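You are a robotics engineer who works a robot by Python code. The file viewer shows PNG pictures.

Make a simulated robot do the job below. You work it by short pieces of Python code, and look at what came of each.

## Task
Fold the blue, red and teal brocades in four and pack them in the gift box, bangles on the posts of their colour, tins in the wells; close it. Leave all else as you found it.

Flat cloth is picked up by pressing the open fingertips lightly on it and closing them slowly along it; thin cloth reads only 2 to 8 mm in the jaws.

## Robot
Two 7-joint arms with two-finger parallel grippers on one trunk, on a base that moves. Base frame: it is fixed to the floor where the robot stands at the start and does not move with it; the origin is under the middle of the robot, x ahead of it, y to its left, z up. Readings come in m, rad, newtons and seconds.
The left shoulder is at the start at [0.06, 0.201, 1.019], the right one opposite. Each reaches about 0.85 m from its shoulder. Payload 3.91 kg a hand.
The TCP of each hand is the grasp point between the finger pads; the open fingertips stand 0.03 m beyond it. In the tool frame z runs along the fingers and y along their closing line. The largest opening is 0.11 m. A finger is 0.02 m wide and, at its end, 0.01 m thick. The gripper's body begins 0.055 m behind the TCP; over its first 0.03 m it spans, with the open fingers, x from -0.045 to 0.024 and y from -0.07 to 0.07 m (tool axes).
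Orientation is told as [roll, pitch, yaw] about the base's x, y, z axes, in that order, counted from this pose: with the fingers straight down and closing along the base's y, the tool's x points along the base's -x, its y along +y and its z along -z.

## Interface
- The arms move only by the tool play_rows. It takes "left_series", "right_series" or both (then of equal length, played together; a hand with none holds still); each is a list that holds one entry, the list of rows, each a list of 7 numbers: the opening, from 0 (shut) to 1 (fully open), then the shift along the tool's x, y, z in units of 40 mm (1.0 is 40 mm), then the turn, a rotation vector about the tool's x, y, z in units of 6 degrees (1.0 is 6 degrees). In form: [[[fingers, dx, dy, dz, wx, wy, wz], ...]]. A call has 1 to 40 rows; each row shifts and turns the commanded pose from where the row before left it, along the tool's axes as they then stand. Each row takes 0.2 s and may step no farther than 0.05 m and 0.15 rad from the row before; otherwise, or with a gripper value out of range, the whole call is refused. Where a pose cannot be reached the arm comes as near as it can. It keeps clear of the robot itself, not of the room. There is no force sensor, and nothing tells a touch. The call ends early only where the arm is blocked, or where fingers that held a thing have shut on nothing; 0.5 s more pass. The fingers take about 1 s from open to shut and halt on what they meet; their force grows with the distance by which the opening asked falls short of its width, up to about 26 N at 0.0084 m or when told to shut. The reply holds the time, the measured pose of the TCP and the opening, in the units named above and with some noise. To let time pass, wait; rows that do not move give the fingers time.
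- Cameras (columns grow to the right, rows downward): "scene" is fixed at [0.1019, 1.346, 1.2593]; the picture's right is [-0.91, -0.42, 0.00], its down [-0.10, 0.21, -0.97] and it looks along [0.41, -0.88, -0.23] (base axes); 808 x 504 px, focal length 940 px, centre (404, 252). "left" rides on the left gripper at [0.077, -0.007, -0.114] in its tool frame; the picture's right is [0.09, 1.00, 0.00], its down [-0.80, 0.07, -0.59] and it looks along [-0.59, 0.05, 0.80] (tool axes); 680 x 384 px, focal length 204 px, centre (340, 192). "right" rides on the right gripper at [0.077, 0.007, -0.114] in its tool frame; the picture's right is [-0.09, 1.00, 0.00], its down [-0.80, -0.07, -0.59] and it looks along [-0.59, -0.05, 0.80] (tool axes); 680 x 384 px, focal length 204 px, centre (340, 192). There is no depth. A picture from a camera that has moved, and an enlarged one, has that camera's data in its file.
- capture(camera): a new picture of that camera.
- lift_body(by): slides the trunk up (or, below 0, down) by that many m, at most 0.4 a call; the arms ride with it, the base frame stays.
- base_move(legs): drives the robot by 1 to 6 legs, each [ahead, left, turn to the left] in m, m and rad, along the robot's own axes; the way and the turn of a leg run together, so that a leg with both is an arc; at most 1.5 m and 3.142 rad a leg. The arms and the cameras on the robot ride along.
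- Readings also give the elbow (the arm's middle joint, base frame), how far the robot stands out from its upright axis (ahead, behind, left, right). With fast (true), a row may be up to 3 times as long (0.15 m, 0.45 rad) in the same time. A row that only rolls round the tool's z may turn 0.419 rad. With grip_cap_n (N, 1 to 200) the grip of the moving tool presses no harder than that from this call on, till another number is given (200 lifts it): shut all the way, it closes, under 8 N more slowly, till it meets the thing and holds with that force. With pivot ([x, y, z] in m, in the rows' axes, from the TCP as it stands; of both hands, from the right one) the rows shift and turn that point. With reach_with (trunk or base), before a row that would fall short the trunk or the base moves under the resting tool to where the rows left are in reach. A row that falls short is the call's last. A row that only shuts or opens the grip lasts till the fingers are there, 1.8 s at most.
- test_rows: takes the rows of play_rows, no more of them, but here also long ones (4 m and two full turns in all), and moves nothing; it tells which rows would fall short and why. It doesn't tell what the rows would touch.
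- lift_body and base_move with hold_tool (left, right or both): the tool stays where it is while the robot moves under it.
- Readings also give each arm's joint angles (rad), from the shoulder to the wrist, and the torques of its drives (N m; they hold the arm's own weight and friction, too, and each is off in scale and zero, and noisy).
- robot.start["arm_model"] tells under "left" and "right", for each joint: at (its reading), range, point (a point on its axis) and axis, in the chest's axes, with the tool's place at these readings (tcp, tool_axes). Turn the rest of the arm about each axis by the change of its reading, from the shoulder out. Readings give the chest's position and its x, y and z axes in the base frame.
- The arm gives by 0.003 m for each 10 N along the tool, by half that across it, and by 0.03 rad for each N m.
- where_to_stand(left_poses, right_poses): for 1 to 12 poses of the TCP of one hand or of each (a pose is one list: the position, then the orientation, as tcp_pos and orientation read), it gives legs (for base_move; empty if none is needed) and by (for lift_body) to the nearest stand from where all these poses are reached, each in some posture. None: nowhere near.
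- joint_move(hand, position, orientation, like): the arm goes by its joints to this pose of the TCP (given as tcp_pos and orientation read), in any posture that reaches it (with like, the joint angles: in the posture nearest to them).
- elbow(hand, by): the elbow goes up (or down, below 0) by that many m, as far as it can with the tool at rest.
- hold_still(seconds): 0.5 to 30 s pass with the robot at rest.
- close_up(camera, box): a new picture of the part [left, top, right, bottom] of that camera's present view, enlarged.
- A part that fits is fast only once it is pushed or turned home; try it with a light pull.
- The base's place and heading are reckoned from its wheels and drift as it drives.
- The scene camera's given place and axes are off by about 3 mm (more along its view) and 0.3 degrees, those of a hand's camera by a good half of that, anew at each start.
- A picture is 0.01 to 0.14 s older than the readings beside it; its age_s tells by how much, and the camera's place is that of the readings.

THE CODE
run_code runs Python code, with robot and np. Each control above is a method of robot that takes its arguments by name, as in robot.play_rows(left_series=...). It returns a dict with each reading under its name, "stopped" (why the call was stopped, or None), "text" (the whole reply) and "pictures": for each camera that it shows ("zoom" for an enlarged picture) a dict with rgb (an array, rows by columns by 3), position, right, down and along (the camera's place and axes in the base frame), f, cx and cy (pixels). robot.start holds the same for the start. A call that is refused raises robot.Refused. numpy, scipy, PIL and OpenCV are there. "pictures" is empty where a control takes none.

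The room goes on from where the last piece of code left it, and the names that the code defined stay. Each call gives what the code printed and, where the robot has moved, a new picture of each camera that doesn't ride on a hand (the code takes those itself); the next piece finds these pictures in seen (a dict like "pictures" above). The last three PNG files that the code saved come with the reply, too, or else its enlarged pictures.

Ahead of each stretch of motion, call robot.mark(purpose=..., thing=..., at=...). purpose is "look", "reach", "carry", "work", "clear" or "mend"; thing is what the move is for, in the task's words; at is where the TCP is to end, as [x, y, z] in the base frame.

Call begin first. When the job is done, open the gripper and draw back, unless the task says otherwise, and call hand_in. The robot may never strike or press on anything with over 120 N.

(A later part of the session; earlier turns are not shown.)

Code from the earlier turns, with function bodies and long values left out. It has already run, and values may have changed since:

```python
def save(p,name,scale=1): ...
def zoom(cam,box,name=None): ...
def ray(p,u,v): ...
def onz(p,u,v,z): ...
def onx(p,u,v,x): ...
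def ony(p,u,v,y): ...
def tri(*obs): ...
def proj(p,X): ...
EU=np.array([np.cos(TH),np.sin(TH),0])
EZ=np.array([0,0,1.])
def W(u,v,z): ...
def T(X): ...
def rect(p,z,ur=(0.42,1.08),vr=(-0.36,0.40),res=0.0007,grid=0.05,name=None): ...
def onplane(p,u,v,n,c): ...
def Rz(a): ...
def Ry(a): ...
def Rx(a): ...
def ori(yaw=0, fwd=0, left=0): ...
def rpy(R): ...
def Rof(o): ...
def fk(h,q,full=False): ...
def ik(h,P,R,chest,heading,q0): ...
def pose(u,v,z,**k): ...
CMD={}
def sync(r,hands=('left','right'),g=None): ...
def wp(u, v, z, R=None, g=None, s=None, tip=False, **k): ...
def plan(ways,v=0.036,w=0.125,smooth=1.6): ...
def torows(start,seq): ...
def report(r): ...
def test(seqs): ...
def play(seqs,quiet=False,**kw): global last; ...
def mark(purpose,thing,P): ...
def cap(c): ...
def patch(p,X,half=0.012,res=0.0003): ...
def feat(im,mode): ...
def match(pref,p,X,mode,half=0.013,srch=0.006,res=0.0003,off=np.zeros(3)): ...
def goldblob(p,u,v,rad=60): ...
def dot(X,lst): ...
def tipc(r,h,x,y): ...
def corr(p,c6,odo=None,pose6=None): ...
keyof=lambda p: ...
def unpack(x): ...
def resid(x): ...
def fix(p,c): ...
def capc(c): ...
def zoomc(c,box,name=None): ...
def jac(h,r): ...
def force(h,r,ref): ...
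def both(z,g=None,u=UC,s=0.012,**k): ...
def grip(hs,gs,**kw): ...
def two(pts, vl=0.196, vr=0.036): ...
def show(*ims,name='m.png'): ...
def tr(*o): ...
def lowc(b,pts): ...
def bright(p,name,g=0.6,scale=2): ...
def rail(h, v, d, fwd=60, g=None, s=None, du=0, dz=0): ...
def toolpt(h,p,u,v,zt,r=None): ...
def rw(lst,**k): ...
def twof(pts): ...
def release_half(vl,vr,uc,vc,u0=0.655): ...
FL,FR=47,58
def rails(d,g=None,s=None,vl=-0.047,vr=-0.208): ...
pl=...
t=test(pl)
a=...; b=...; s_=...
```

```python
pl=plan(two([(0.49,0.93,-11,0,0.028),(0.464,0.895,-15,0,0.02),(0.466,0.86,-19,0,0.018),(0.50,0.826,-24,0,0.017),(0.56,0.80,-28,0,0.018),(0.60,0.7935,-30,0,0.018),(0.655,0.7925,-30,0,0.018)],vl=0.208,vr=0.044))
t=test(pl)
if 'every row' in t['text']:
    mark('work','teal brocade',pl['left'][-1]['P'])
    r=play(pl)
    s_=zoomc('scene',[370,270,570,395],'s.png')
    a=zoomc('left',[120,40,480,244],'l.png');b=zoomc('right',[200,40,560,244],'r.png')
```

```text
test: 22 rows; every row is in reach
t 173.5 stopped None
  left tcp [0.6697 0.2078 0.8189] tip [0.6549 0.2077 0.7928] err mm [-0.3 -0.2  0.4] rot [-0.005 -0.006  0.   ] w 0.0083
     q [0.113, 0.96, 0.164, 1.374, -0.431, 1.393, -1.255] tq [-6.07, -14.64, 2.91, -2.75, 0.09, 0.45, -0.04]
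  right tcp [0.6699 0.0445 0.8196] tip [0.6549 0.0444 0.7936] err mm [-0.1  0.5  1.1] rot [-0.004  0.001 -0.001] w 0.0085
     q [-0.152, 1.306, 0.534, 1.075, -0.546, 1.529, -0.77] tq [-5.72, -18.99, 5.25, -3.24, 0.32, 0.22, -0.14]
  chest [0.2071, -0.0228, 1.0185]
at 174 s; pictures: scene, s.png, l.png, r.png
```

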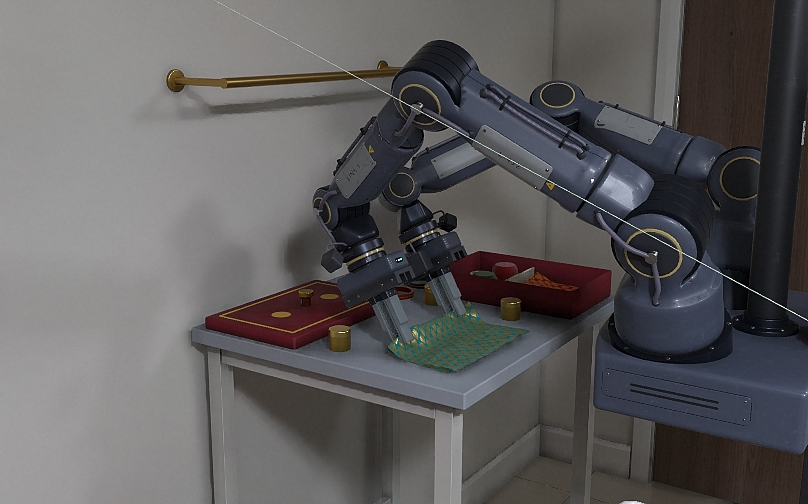

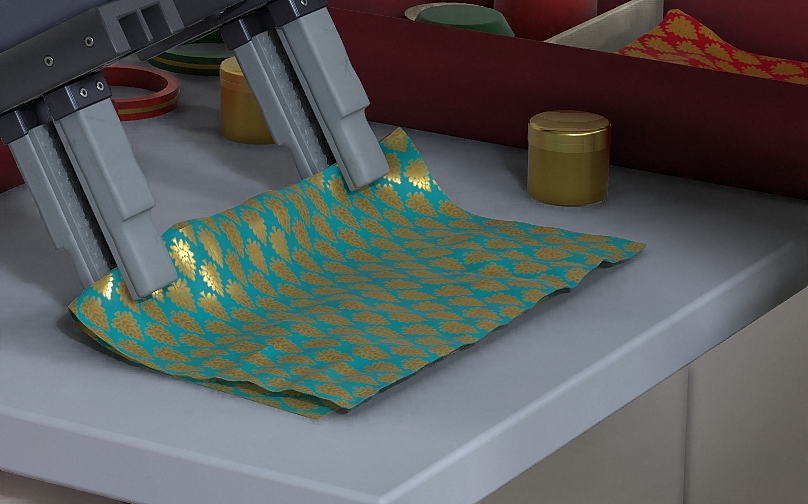

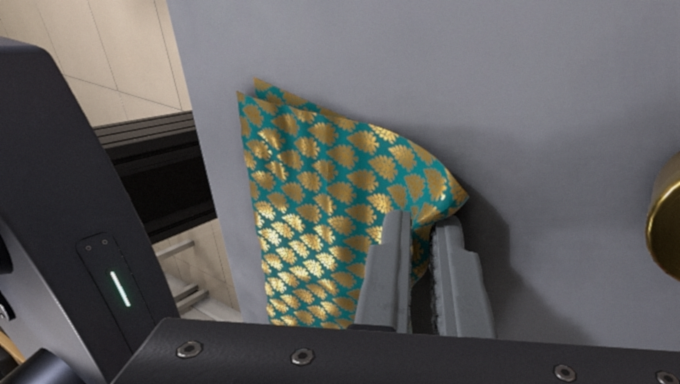

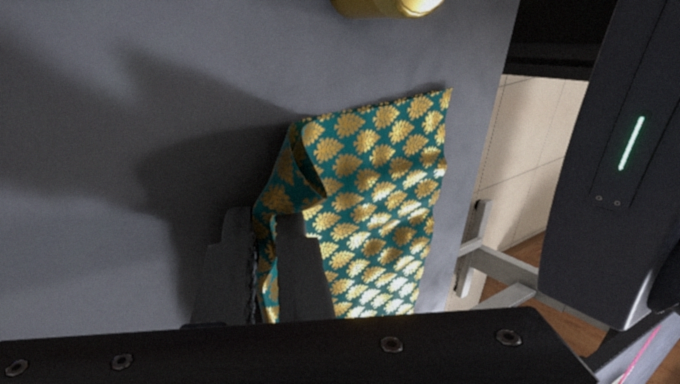

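```python
def release_half(vl,vr,uc,vc,u0=0.655):
    w=two([(u0+0.002,0.794,-30,0.022,0.01),(u0+0.026,0.803,-30,0.022,0.012),(u0+0.04,0.835,-22,0.03,0.022)],vl=vl,vr=vr)
    for h in w: w[h][0]['n']=2.5
    w['left']+=[wp(0.715,0.27,0.90,tip=True,yaw=-85,fwd=-10,g=0.04),wp(0.73,0.30,0.94,tip=True,yaw=-75,fwd=-2,g=0.05),wp(0.735,0.31,0.95,tip=True,yaw=-70,fwd=0,g=0.055)]
    w['right']+=[wp(0.67,vr+0.015,0.848,tip=True,yaw=62,fwd=-12,g=0.04),wp(uc+0.015,vc-0.015,0.84,tip=True,yaw=15,fwd=-3,g=0.06),wp(uc,vc,0.82,tip=True,yaw=0,g=0.06)]
    return plan(w,w=0.14)
pl=release_half(0.208,0.044,0.61,0.126)
t=test(pl)
if 'every row' in t['text']:
    mark('clear','teal brocade',pl['right'][-1]['P'])
    r=play(pl)
    b=zoomc('right',[160,30,520,234]);save(b,'r.png',1.5)
    s_=zoomc('scene',[370,270,570,395],'s.png')
    rect(b,0.783,ur=(0.52,0.70),vr=(-0.02,0.27),res=0.0003,grid=0.02,name='m.png')
```

```text
test: 20 rows; every row is in reach
t 178.4 stopped None
  left tcp [0.7347 0.3102 0.9799] tip [0.7348 0.3102 0.9499] err mm [-0.3  0.2 -0.1] rot [ 0.    -0.002  0.002] w 0.0553
     q [0.164, 0.534, 0.129, 1.363, -0.44, 1.255, -1.131] tq [-4.73, -12.77, 2.63, -4.66, -0.06, 0.01, -0.09]
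  right tcp [0.6099 0.127  0.8512] tip [0.61   0.127  0.8212] err mm [-0.1  1.   1.2] rot [-0.001 -0.004 -0.004] w 0.0596
     q [-0.66, 1.007, 0.127, 1.527, -0.471, 0.908, 1.089] tq [-3.44, -16.45, 3.51, -5.36, -0.04, 0.04, -0.22]
  chest [0.2065, -0.0222, 1.0187]
at 178 s; pictures: scene, r.png, s.png, m.png
```

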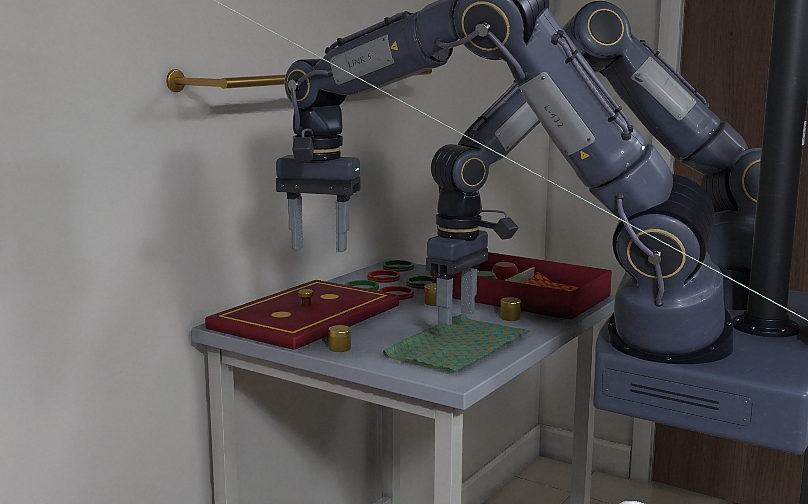

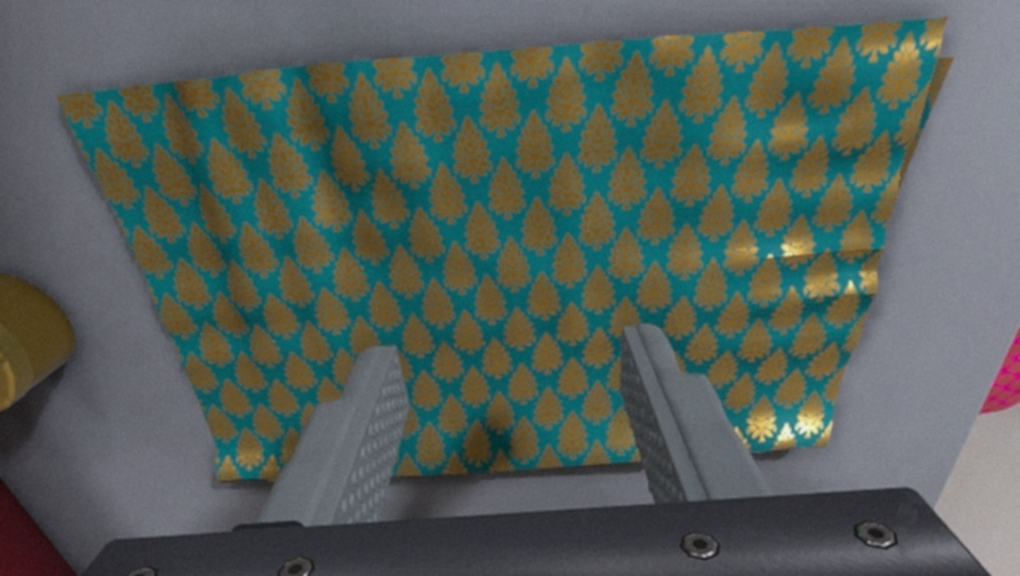

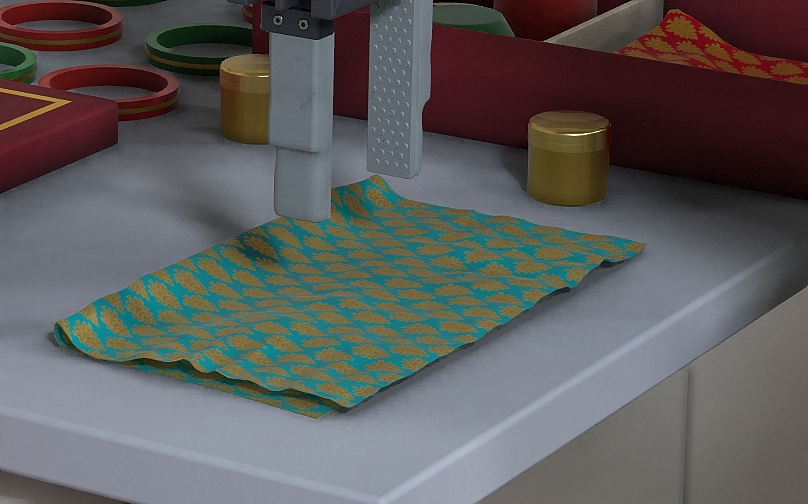

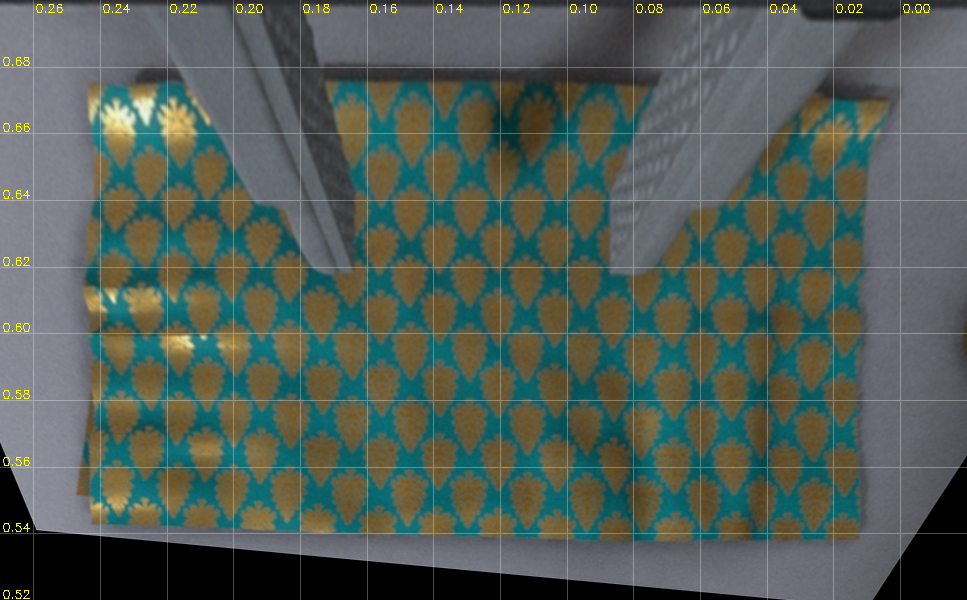

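```python
mark('reach','teal brocade',W(0.6075,0.126,0.808))
r=play(plan({'right':[wp(0.6075,0.126,0.795,tip=True,yaw=-1,g=0.06,s=0.018),wp(0.6075,0.126,0.7772,tip=True,yaw=-1,g=0.06,s=0.007)]}),quiet=True)
mark('work','teal brocade',W(0.6075,0.126,0.808))
r=grip(['right'],[0.055,0.05,0.045,0.04,0.035,0.03])
b=zoomc('right',[160,30,520,234]);save(b,'r.png',1.5)
s_=zoomc('scene',[370,270,570,395],'s.png')
```

```text
t 182.5 stopped None
  left tcp [0.7345 0.3102 0.98  ] tip [0.7346 0.3102 0.95  ] err mm [-0.5  0.2  0. ] rot [ 0.    -0.002  0.002] w 0.0553
     q [0.164, 0.536, 0.129, 1.361, -0.44, 1.255, -1.133] tq [-4.93, -12.47, 2.94, -4.88, -0.06, 0.0, 0.01]
  right tcp [0.6074 0.1273 0.8112] tip [0.6075 0.1273 0.7812] err mm [-0.1  1.3  4. ] rot [ 0.001 -0.005 -0.002] w 0.0299
     q [-0.661, 1.082, 0.094, 1.541, -0.489, 0.813, 1.122] tq [-2.73, -13.77, 2.48, -3.29, -0.07, -0.01, -0.27]
  chest [0.2062, -0.0221, 1.0187]
at 183 s; pictures: scene, r.png, s.png
```

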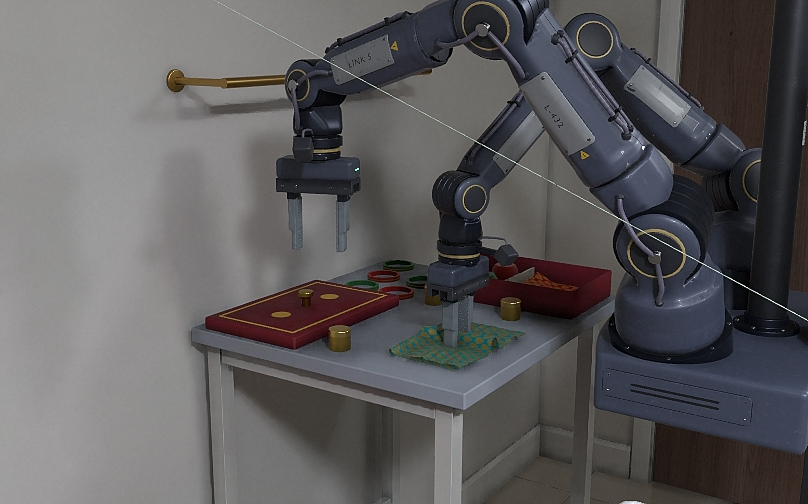

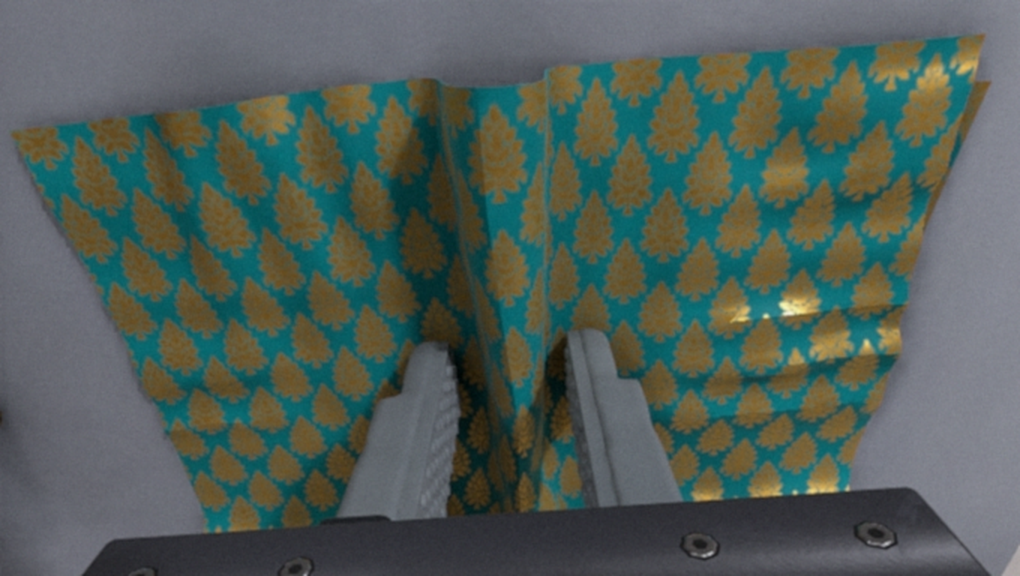

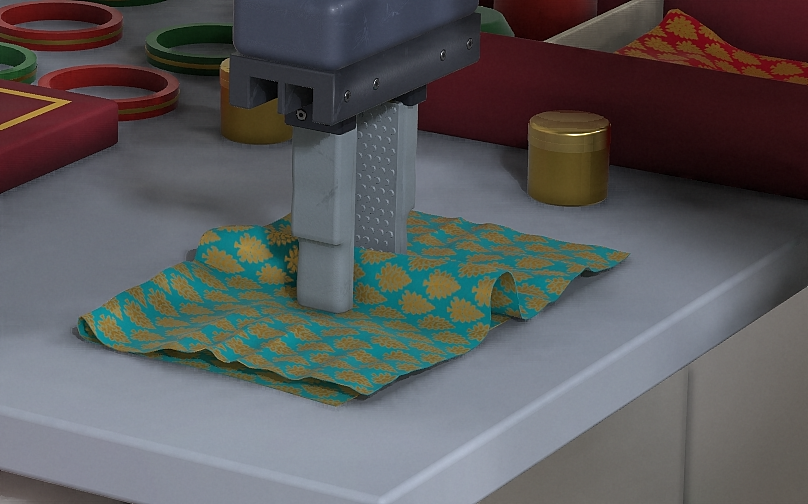

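```python
P0=CMD['right']['P'];Rr=CMD['right']['R']
seq=[dict(P=P0,R=Rr,g=0.025),dict(P=P0,R=Rr,g=0.02),dict(P=P0+EZ*0.004,R=Rr,g=0.014),dict(P=P0+EZ*0.004,R=Rr,g=0.0)]
r=play({'right':seq})
if r['right_gripper_width']>0.0022:
    pl=plan({'right':[wp(0.607,0.125,0.83,tip=True,yaw=-1,s=0.016),wp(0.602,0.10,0.905,tip=True,yaw=-1,s=0.02),wp(0.593,0.02,0.925,tip=True,yaw=0,left=4,s=0.022),wp(0.587,-0.03,0.922,tip=True,yaw=0,left=6,s=0.02)]})
    mark('carry','teal brocade',pl['right'][-1]['P'])
    r=play(pl)
b=zoomc('right',[160,20,460,220]);bright(b,'r.png',0.7)
s_=zoomc('scene',[420,210,620,335],'s.png')
```

```text
t 184.5 stopped None
  left tcp [0.7346 0.3101 0.9801] tip [0.7347 0.3101 0.9501] err mm [-0.4  0.1  0.1] rot [ 0.    -0.002  0.002] w 0.0553
     q [0.164, 0.534, 0.129, 1.363, -0.44, 1.255, -1.133] tq [-4.75, -12.69, 2.62, -4.4, -0.04, -0.01, -0.02]
  right tcp [0.6075 0.1271 0.8134] tip [0.6075 0.1271 0.7834] err mm [-0.   1.1  2.2] rot [-0.    -0.002 -0.002] w 0.0024
     q [-0.661, 1.079, 0.096, 1.541, -0.485, 0.82, 1.119] tq [-4.09, -15.87, 3.61, -5.08, -0.09, -0.11, -0.23]
  chest [0.2066, -0.0221, 1.0186]
t 188.3 stopped None
  left tcp [0.7347 0.3098 0.9799] tip [0.7347 0.3098 0.9499] err mm [-0.3 -0.2 -0.1] rot [ 0.    -0.002  0.002] w 0.0553
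     q [0.164, 0.536, 0.129, 1.361, -0.44, 1.257, -1.133] tq [-4.95, -12.47, 2.66, -4.64, 0.03, -0.01, 0.02]
  right tcp [ 0.5867 -0.0328  0.9533] tip [ 0.5867 -0.0296  0.9235] err mm [-0.3  0.3  1.5] rot [ 0.002 -0.     0.   ] w 0.0024
     q [-0.365, 0.452, 0.182, 1.913, -0.361, 0.939, 0.77] tq [-2.95, -10.5, 4.0, -5.24, 0.11, -0.14, -0.22]
  chest [0.2063, -0.0226, 1.0182]
at 189 s; pictures: scene, r.png, s.png
```

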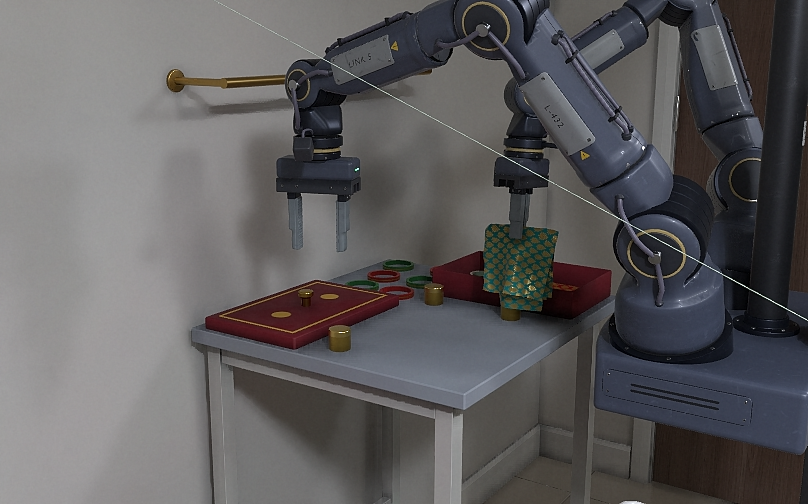

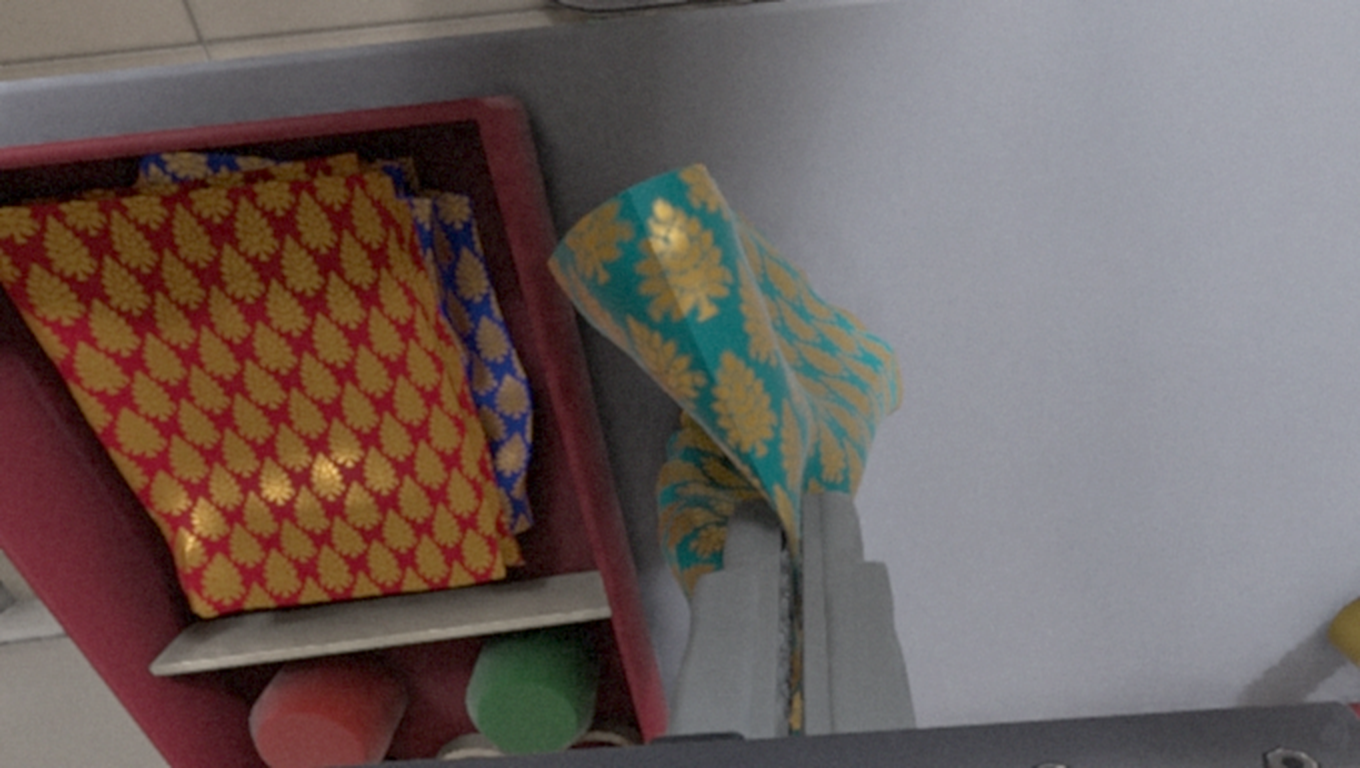

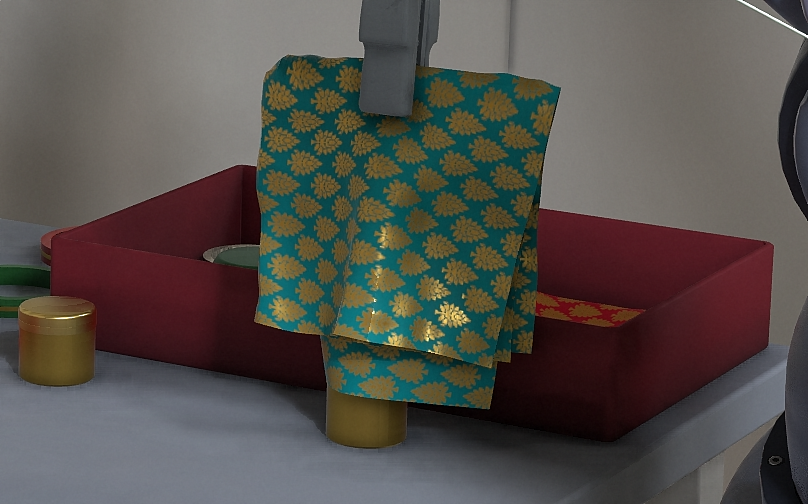

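```python
s2=zoomc('scene',[470,215,580,325]);bright(s2,'s.png',0.7,1.7)
a=capc('left');print(proj(a,W(0.587,-0.03,0.87)))
q=proj(a,W(0.587,-0.03,0.87))
a2=zoomc('left',[int(q[0]-70),int(max(0,q[1]-50)),int(q[0]+70),int(min(384,q[1]+50))]);bright(a2,'l.png',0.7)
b2=zoomc('right',[280,50,400,190]);bright(b2,'r.png',0.6);None
```

```text
[188.1757 262.4328]
at 189 s; pictures: s.png, l.png, r.png
```

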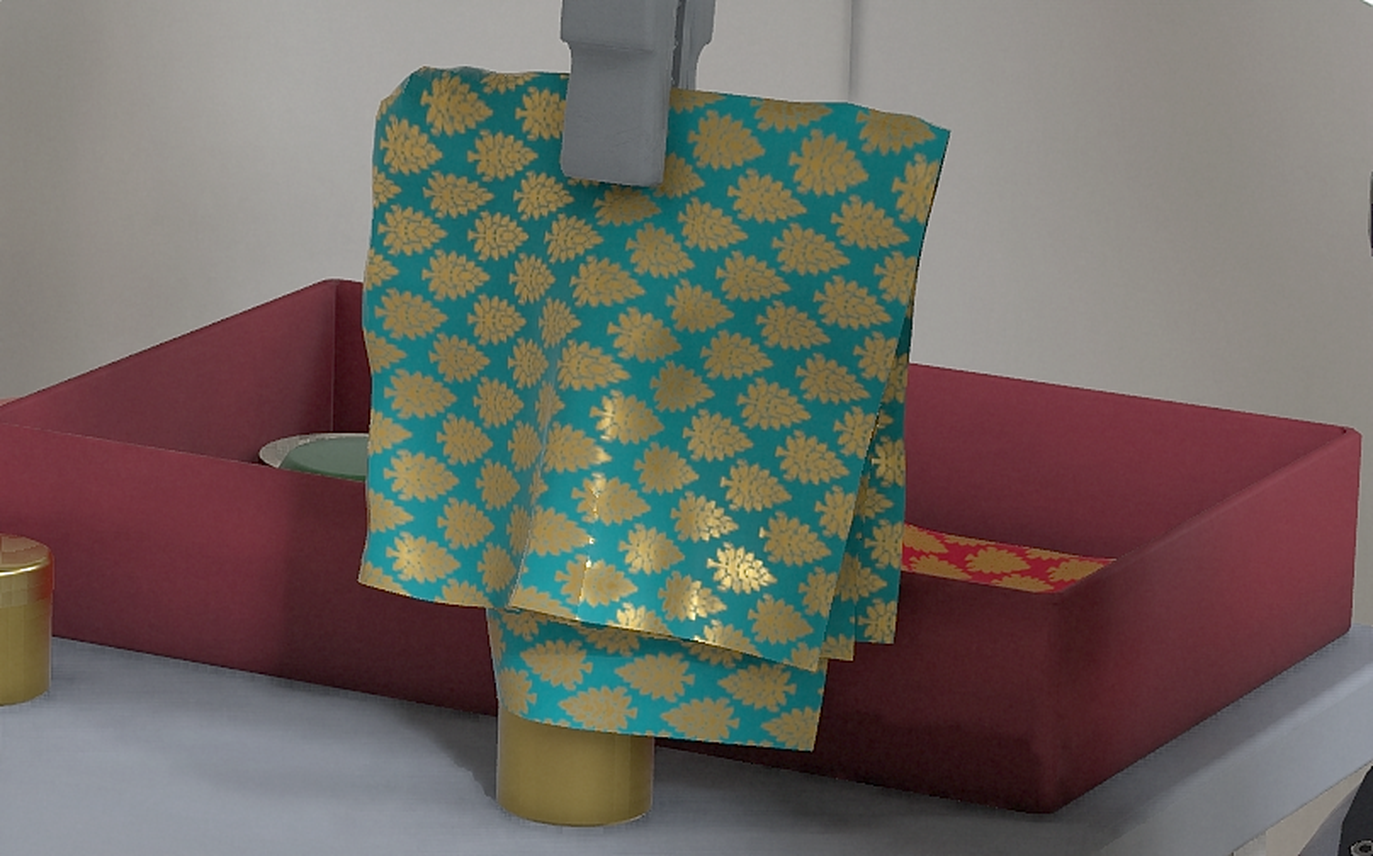

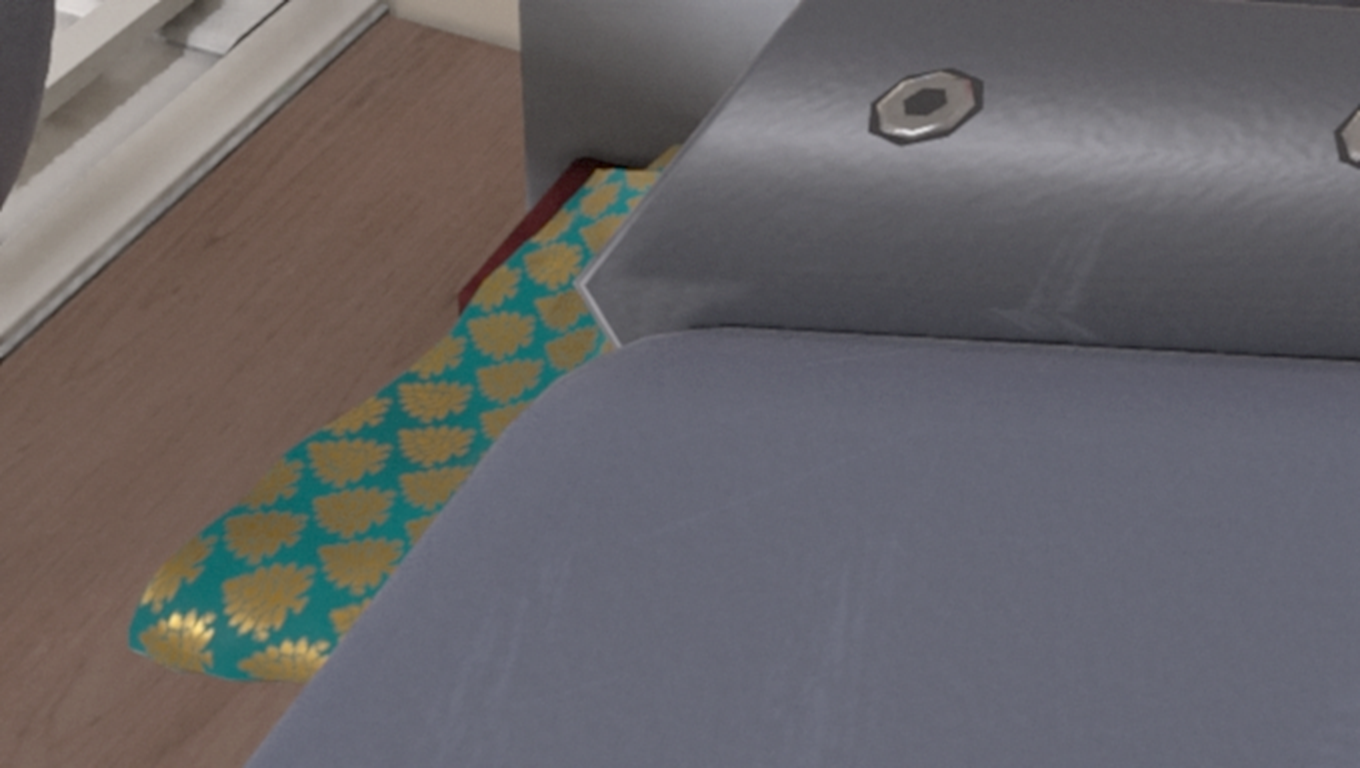

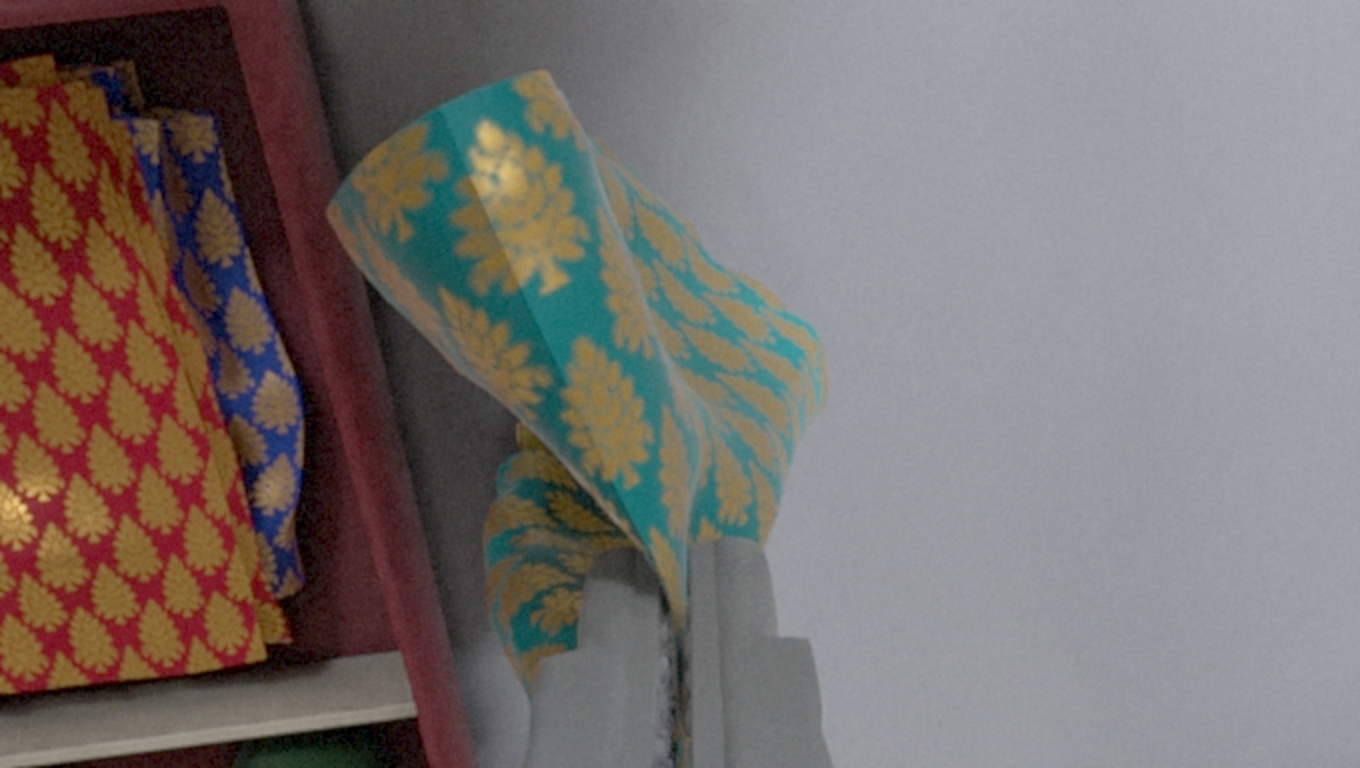

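```python
UB=0.587
pl=plan({'right':[wp(UB,-0.055,0.915,tip=True,left=8,s=0.014),wp(UB,-0.08,0.894,tip=True,left=13,s=0.014),wp(UB,-0.12,0.868,tip=True,left=19,s=0.016),wp(UB,-0.16,0.84,tip=True,left=24,s=0.016),wp(UB,-0.195,0.823,tip=True,left=25,s=0.014),wp(UB,-0.226,0.816,tip=True,left=24,s=0.012)]})
t=test(pl)
if 'every row' in t['text']:
    mark('carry','teal brocade',pl['right'][-1]['P'])
    r=play(pl)
    b=zoomc('right',[230,10,560,230]);bright(b,'r.png',0.6)
    s_=zoomc('scene',[470,230,630,330],'s.png')
```

```text
test: 18 rows; every row is in reach
t 192.7 stopped None
  left tcp [0.7347 0.3089 0.9804] tip [0.7348 0.3089 0.9504] err mm [-0.3 -1.1  0.4] rot [ 0.    -0.002  0.002] w 0.0553
     q [0.164, 0.536, 0.131, 1.36, -0.44, 1.257, -1.133] tq [-4.89, -12.82, 2.72, -4.8, -0.08, 0.01, -0.04]
  right tcp [ 0.5863 -0.2381  0.8456] tip [ 0.5865 -0.2258  0.8182] err mm [-0.7  0.2  2.2] rot [ 0.002 -0.004 -0.002] w 0.0024
     q [0.52, 0.459, 0.213, 2.03, -0.038, 0.681, -0.3] tq [-3.3, -11.82, 3.22, -3.29, 0.2, 0.06, -0.18]
  chest [0.2061, -0.0233, 1.0182]
at 193 s; pictures: scene, r.png, s.png
```

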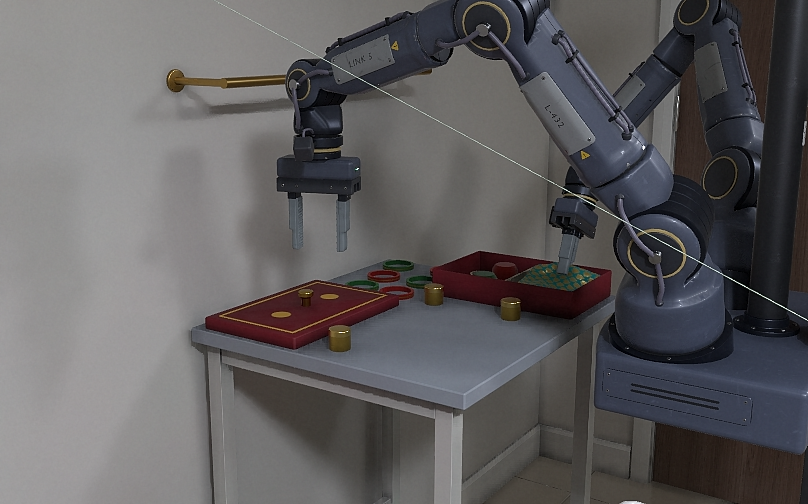

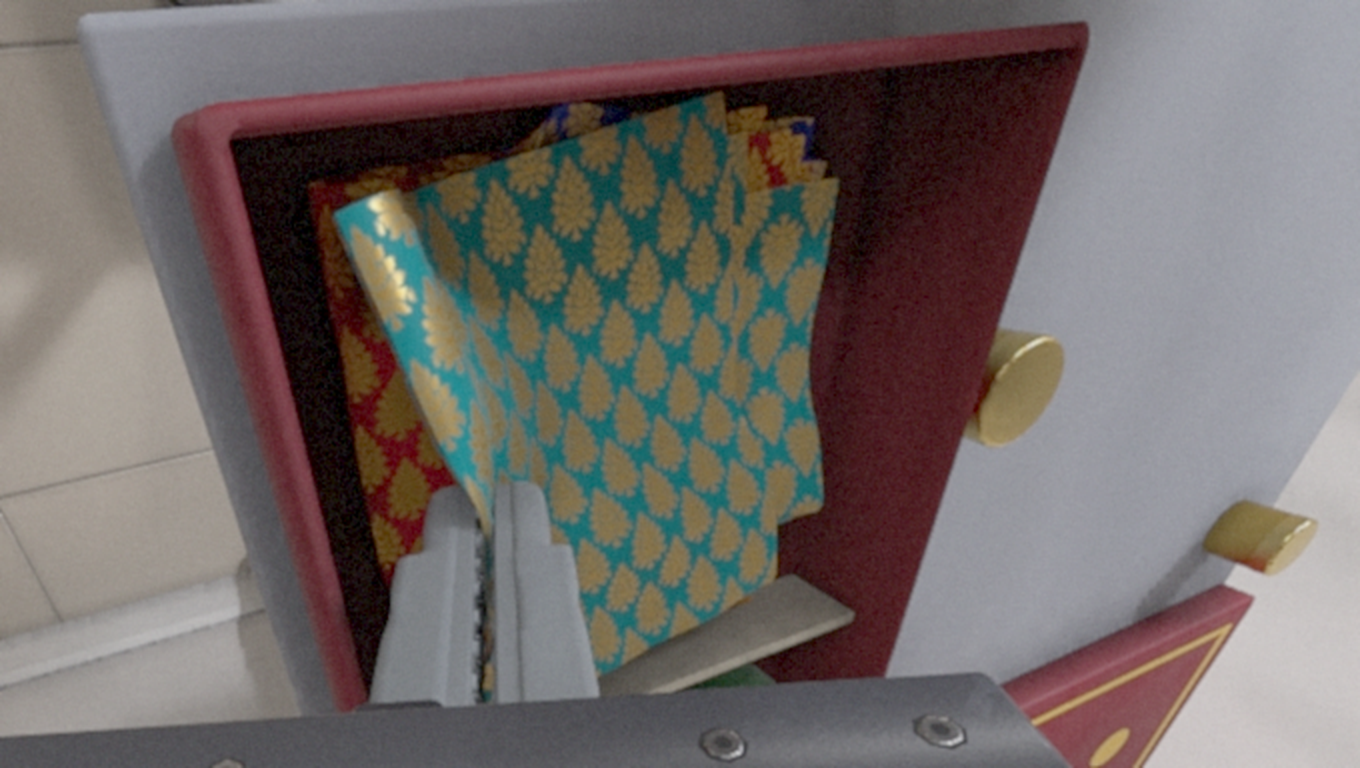

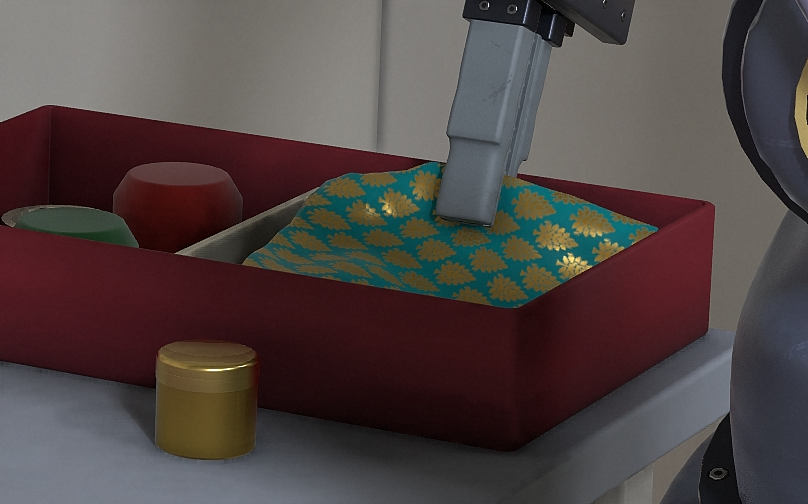

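```python
w=[wp(UB,-0.224,0.815,tip=True,left=24,g=0.018),wp(UB,-0.234,0.826,tip=True,left=22,g=0.018,s=0.008),wp(UB,-0.246,0.843,tip=True,left=16,g=0.018,s=0.012),wp(UB+0.01,-0.20,0.885,tip=True,left=2,g=0.05,s=0.022)]
w[0]['n']=2.5
pl=plan({'right':w})
mark('clear','teal brocade',pl['right'][-1]['P'])
r=play(pl)
b=zoomc('right',[250,15,510,205]);bb=bright(b,'r.png',0.6)
rect(bb,0.805,ur=(0.49,0.69),vr=(-0.28,-0.07),res=0.0003,grid=0.02,name='m.png')
s_=zoomc('scene',[490,240,625,324],'s.png')
```

```text
t 195.9 stopped None
  left tcp [0.7347 0.3091 0.9804] tip [0.7347 0.3091 0.9504] err mm [-0.3 -0.9  0.4] rot [ 0.    -0.002  0.002] w 0.0553
     q [0.164, 0.536, 0.131, 1.36, -0.44, 1.257, -1.133] tq [-4.96, -12.63, 2.75, -4.99, -0.02, 0.02, -0.01]
  right tcp [ 0.5957 -0.201   0.9176] tip [ 0.5958 -0.2     0.8876] err mm [-1.3  0.1  2.6] rot [-0.004 -0.002 -0.002] w 0.0499
     q [0.01, 0.319, 0.098, 2.026, -0.461, 0.873, 0.393] tq [-2.27, -8.99, 2.76, -5.07, 0.02, -0.22, -0.2]
  chest [0.2061, -0.0231, 1.0182]
at 196 s; pictures: scene, r.png, m.png, s.png
```

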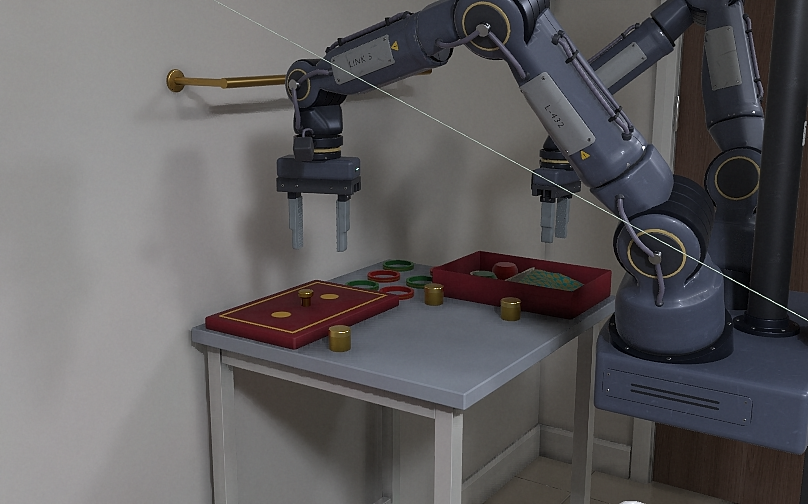

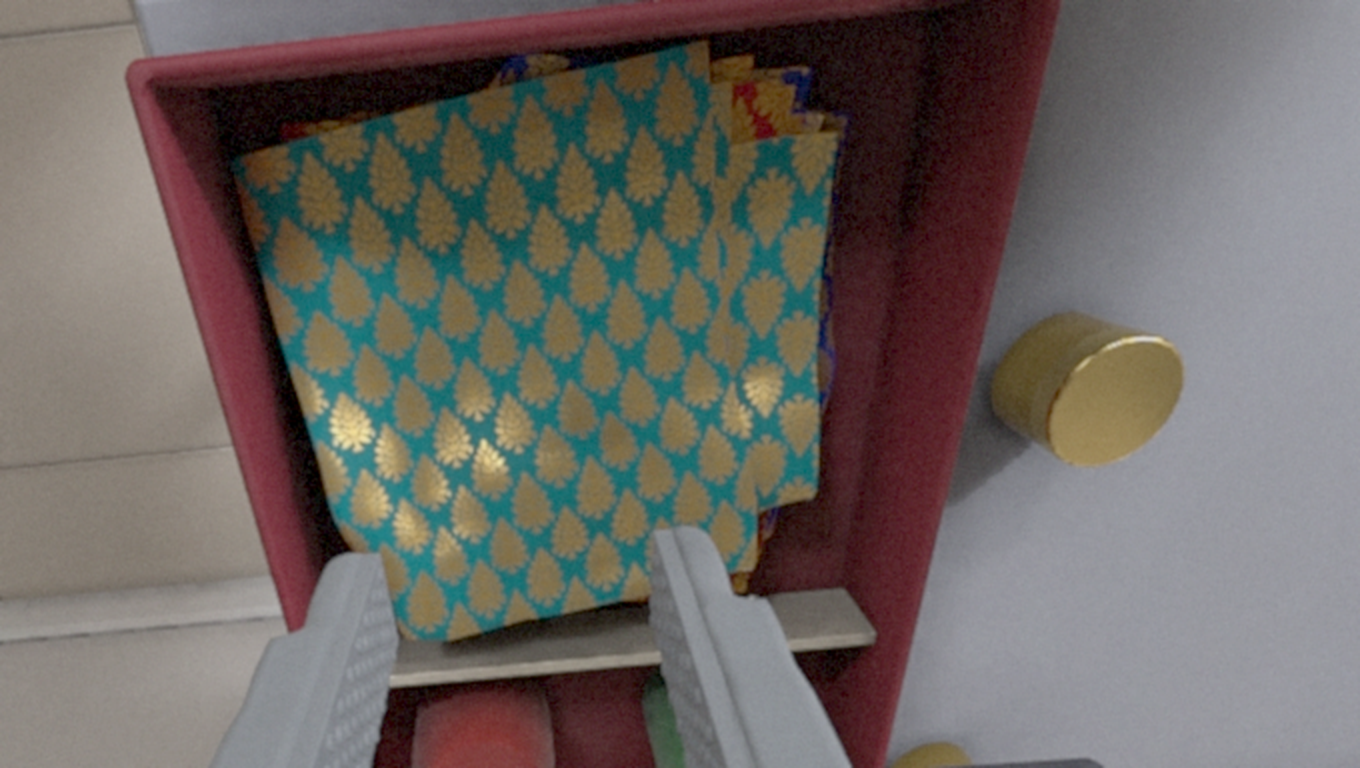

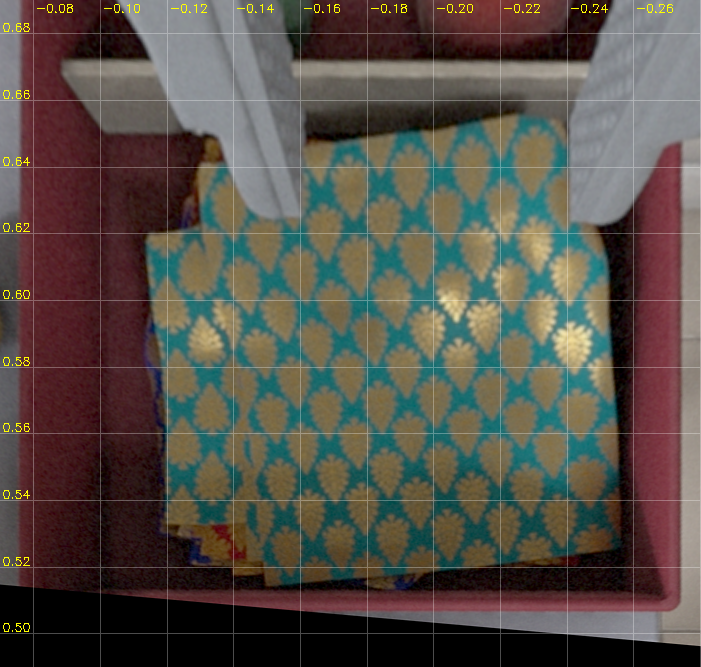

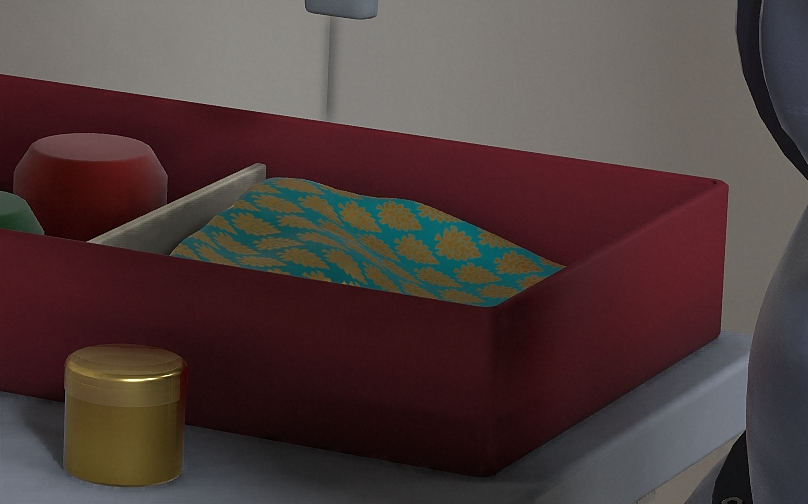

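```python
out=np.array([(232,160),(245,220),(262,280),(282,340),(300,400),(318,465),(335,520),(400,635)])/2
sil=np.array([(268,178),(300,179),(330,190),(375,197),(415,202),(490,235),(565,265)])
for q in out:
    best=None
    for z in np.arange(0.79,0.835,0.0005):
        X=onz(b,*q,z);p=proj(s_,X)
        e=abs(np.interp(p[0],sil[:,0],sil[:,1],left=np.nan,right=np.nan)-p[1])
        if np.isfinite(e) and (best is None or e<best[0]): best=(e,T(X),p)
    print(q,best)
b1=zoomc('right',[370,15,450,160]);bright(b1,'r.png',0.55)
```

```text
[116.  80.] None
[122.5 110. ] None
[131. 140.] None
[141. 170.] (np.float64(0.5236327905008693), array([ 0.5651, -0.2562,  0.7975]), array([542.79  , 256.6396]))
[150. 200.] (np.float64(0.6384028326802138), array([ 0.5794, -0.2543,  0.8015]), array([498.4635, 239.0238]))
[159.  232.5] (np.float64(0.5311508050220937), array([ 0.5955, -0.2525,  0.8065]), array([449.2536, 217.6027]))
[167.5 260. ] (np.float64(0.4991114258590983), array([ 0.61  , -0.2504,  0.8105]), array([404.6987, 200.2132]))
[200.  317.5] (np.float64(0.10945567245465782), array([ 0.6462, -0.2381,  0.815 ]), array([283.9895, 178.6091]))
at 196 s; pictures: r.png
```

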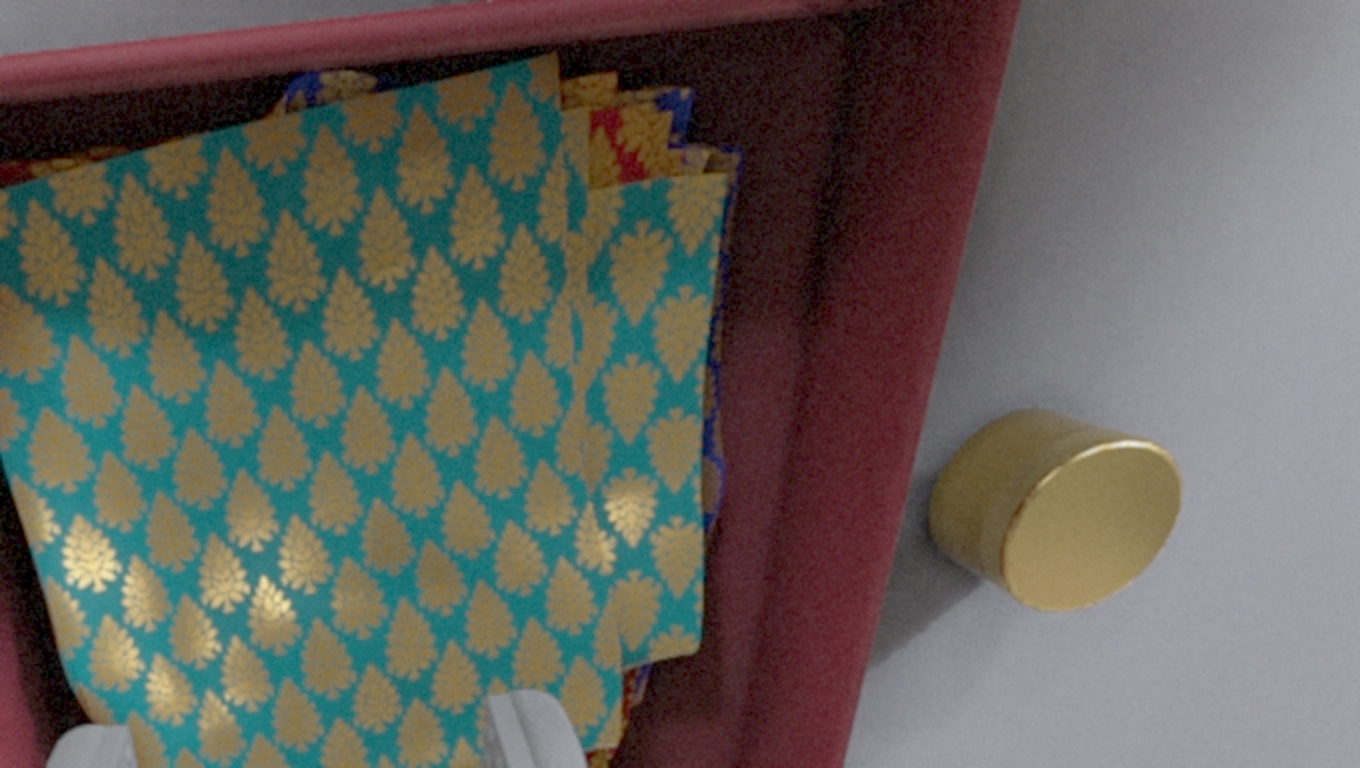

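```python
mark('mend','teal brocade',W(0.598,-0.192,0.826))
w=[wp(0.598,-0.21,0.815,tip=True,g=0.036,s=0.024),wp(0.598,-0.21,0.7935,tip=True,g=0.036,s=0.009),wp(0.598,-0.193,0.7935,tip=True,g=0.036,s=0.005),wp(0.598,-0.193,0.808,tip=True,g=0.036,s=0.008),wp(0.603,-0.215,0.826,tip=True,g=0.04,s=0.015)]
w.insert(2,dict(w[1],n=1.2));w.insert(4,dict(w[3],n=1.2))
r=play(plan({'right':w}))
b=zoomc('right',[220,15,560,235]);bb=bright(b,'r.png',0.6)
rect(bb,0.803,ur=(0.49,0.69),vr=(-0.28,-0.07),res=0.0003,grid=0.02,name='m.png')
s_=zoomc('scene',[490,240,625,324],'s.png')
```

```text
t 199.6 stopped None
  left tcp [0.7347 0.3092 0.9803] tip [0.7347 0.3092 0.9503] err mm [-0.3 -0.8  0.3] rot [ 0.    -0.002  0.002] w 0.0553
     q [0.166, 0.536, 0.129, 1.361, -0.44, 1.255, -1.133] tq [-4.82, -12.47, 2.53, -4.82, -0.05, 0.01, -0.02]
  right tcp [ 0.6027 -0.2147  0.8583] tip [ 0.6027 -0.2147  0.8283] err mm [-0.3  0.3  2.3] rot [-0.002 -0.003  0.   ] w 0.0398
     q [0.049, 0.468, 0.047, 2.049, -0.593, 0.709, 0.463] tq [-2.44, -10.86, 2.91, -3.63, -0.13, -0.16, -0.21]
  chest [0.2063, -0.0231, 1.0193]
at 200 s; pictures: scene, r.png, m.png, s.png
```

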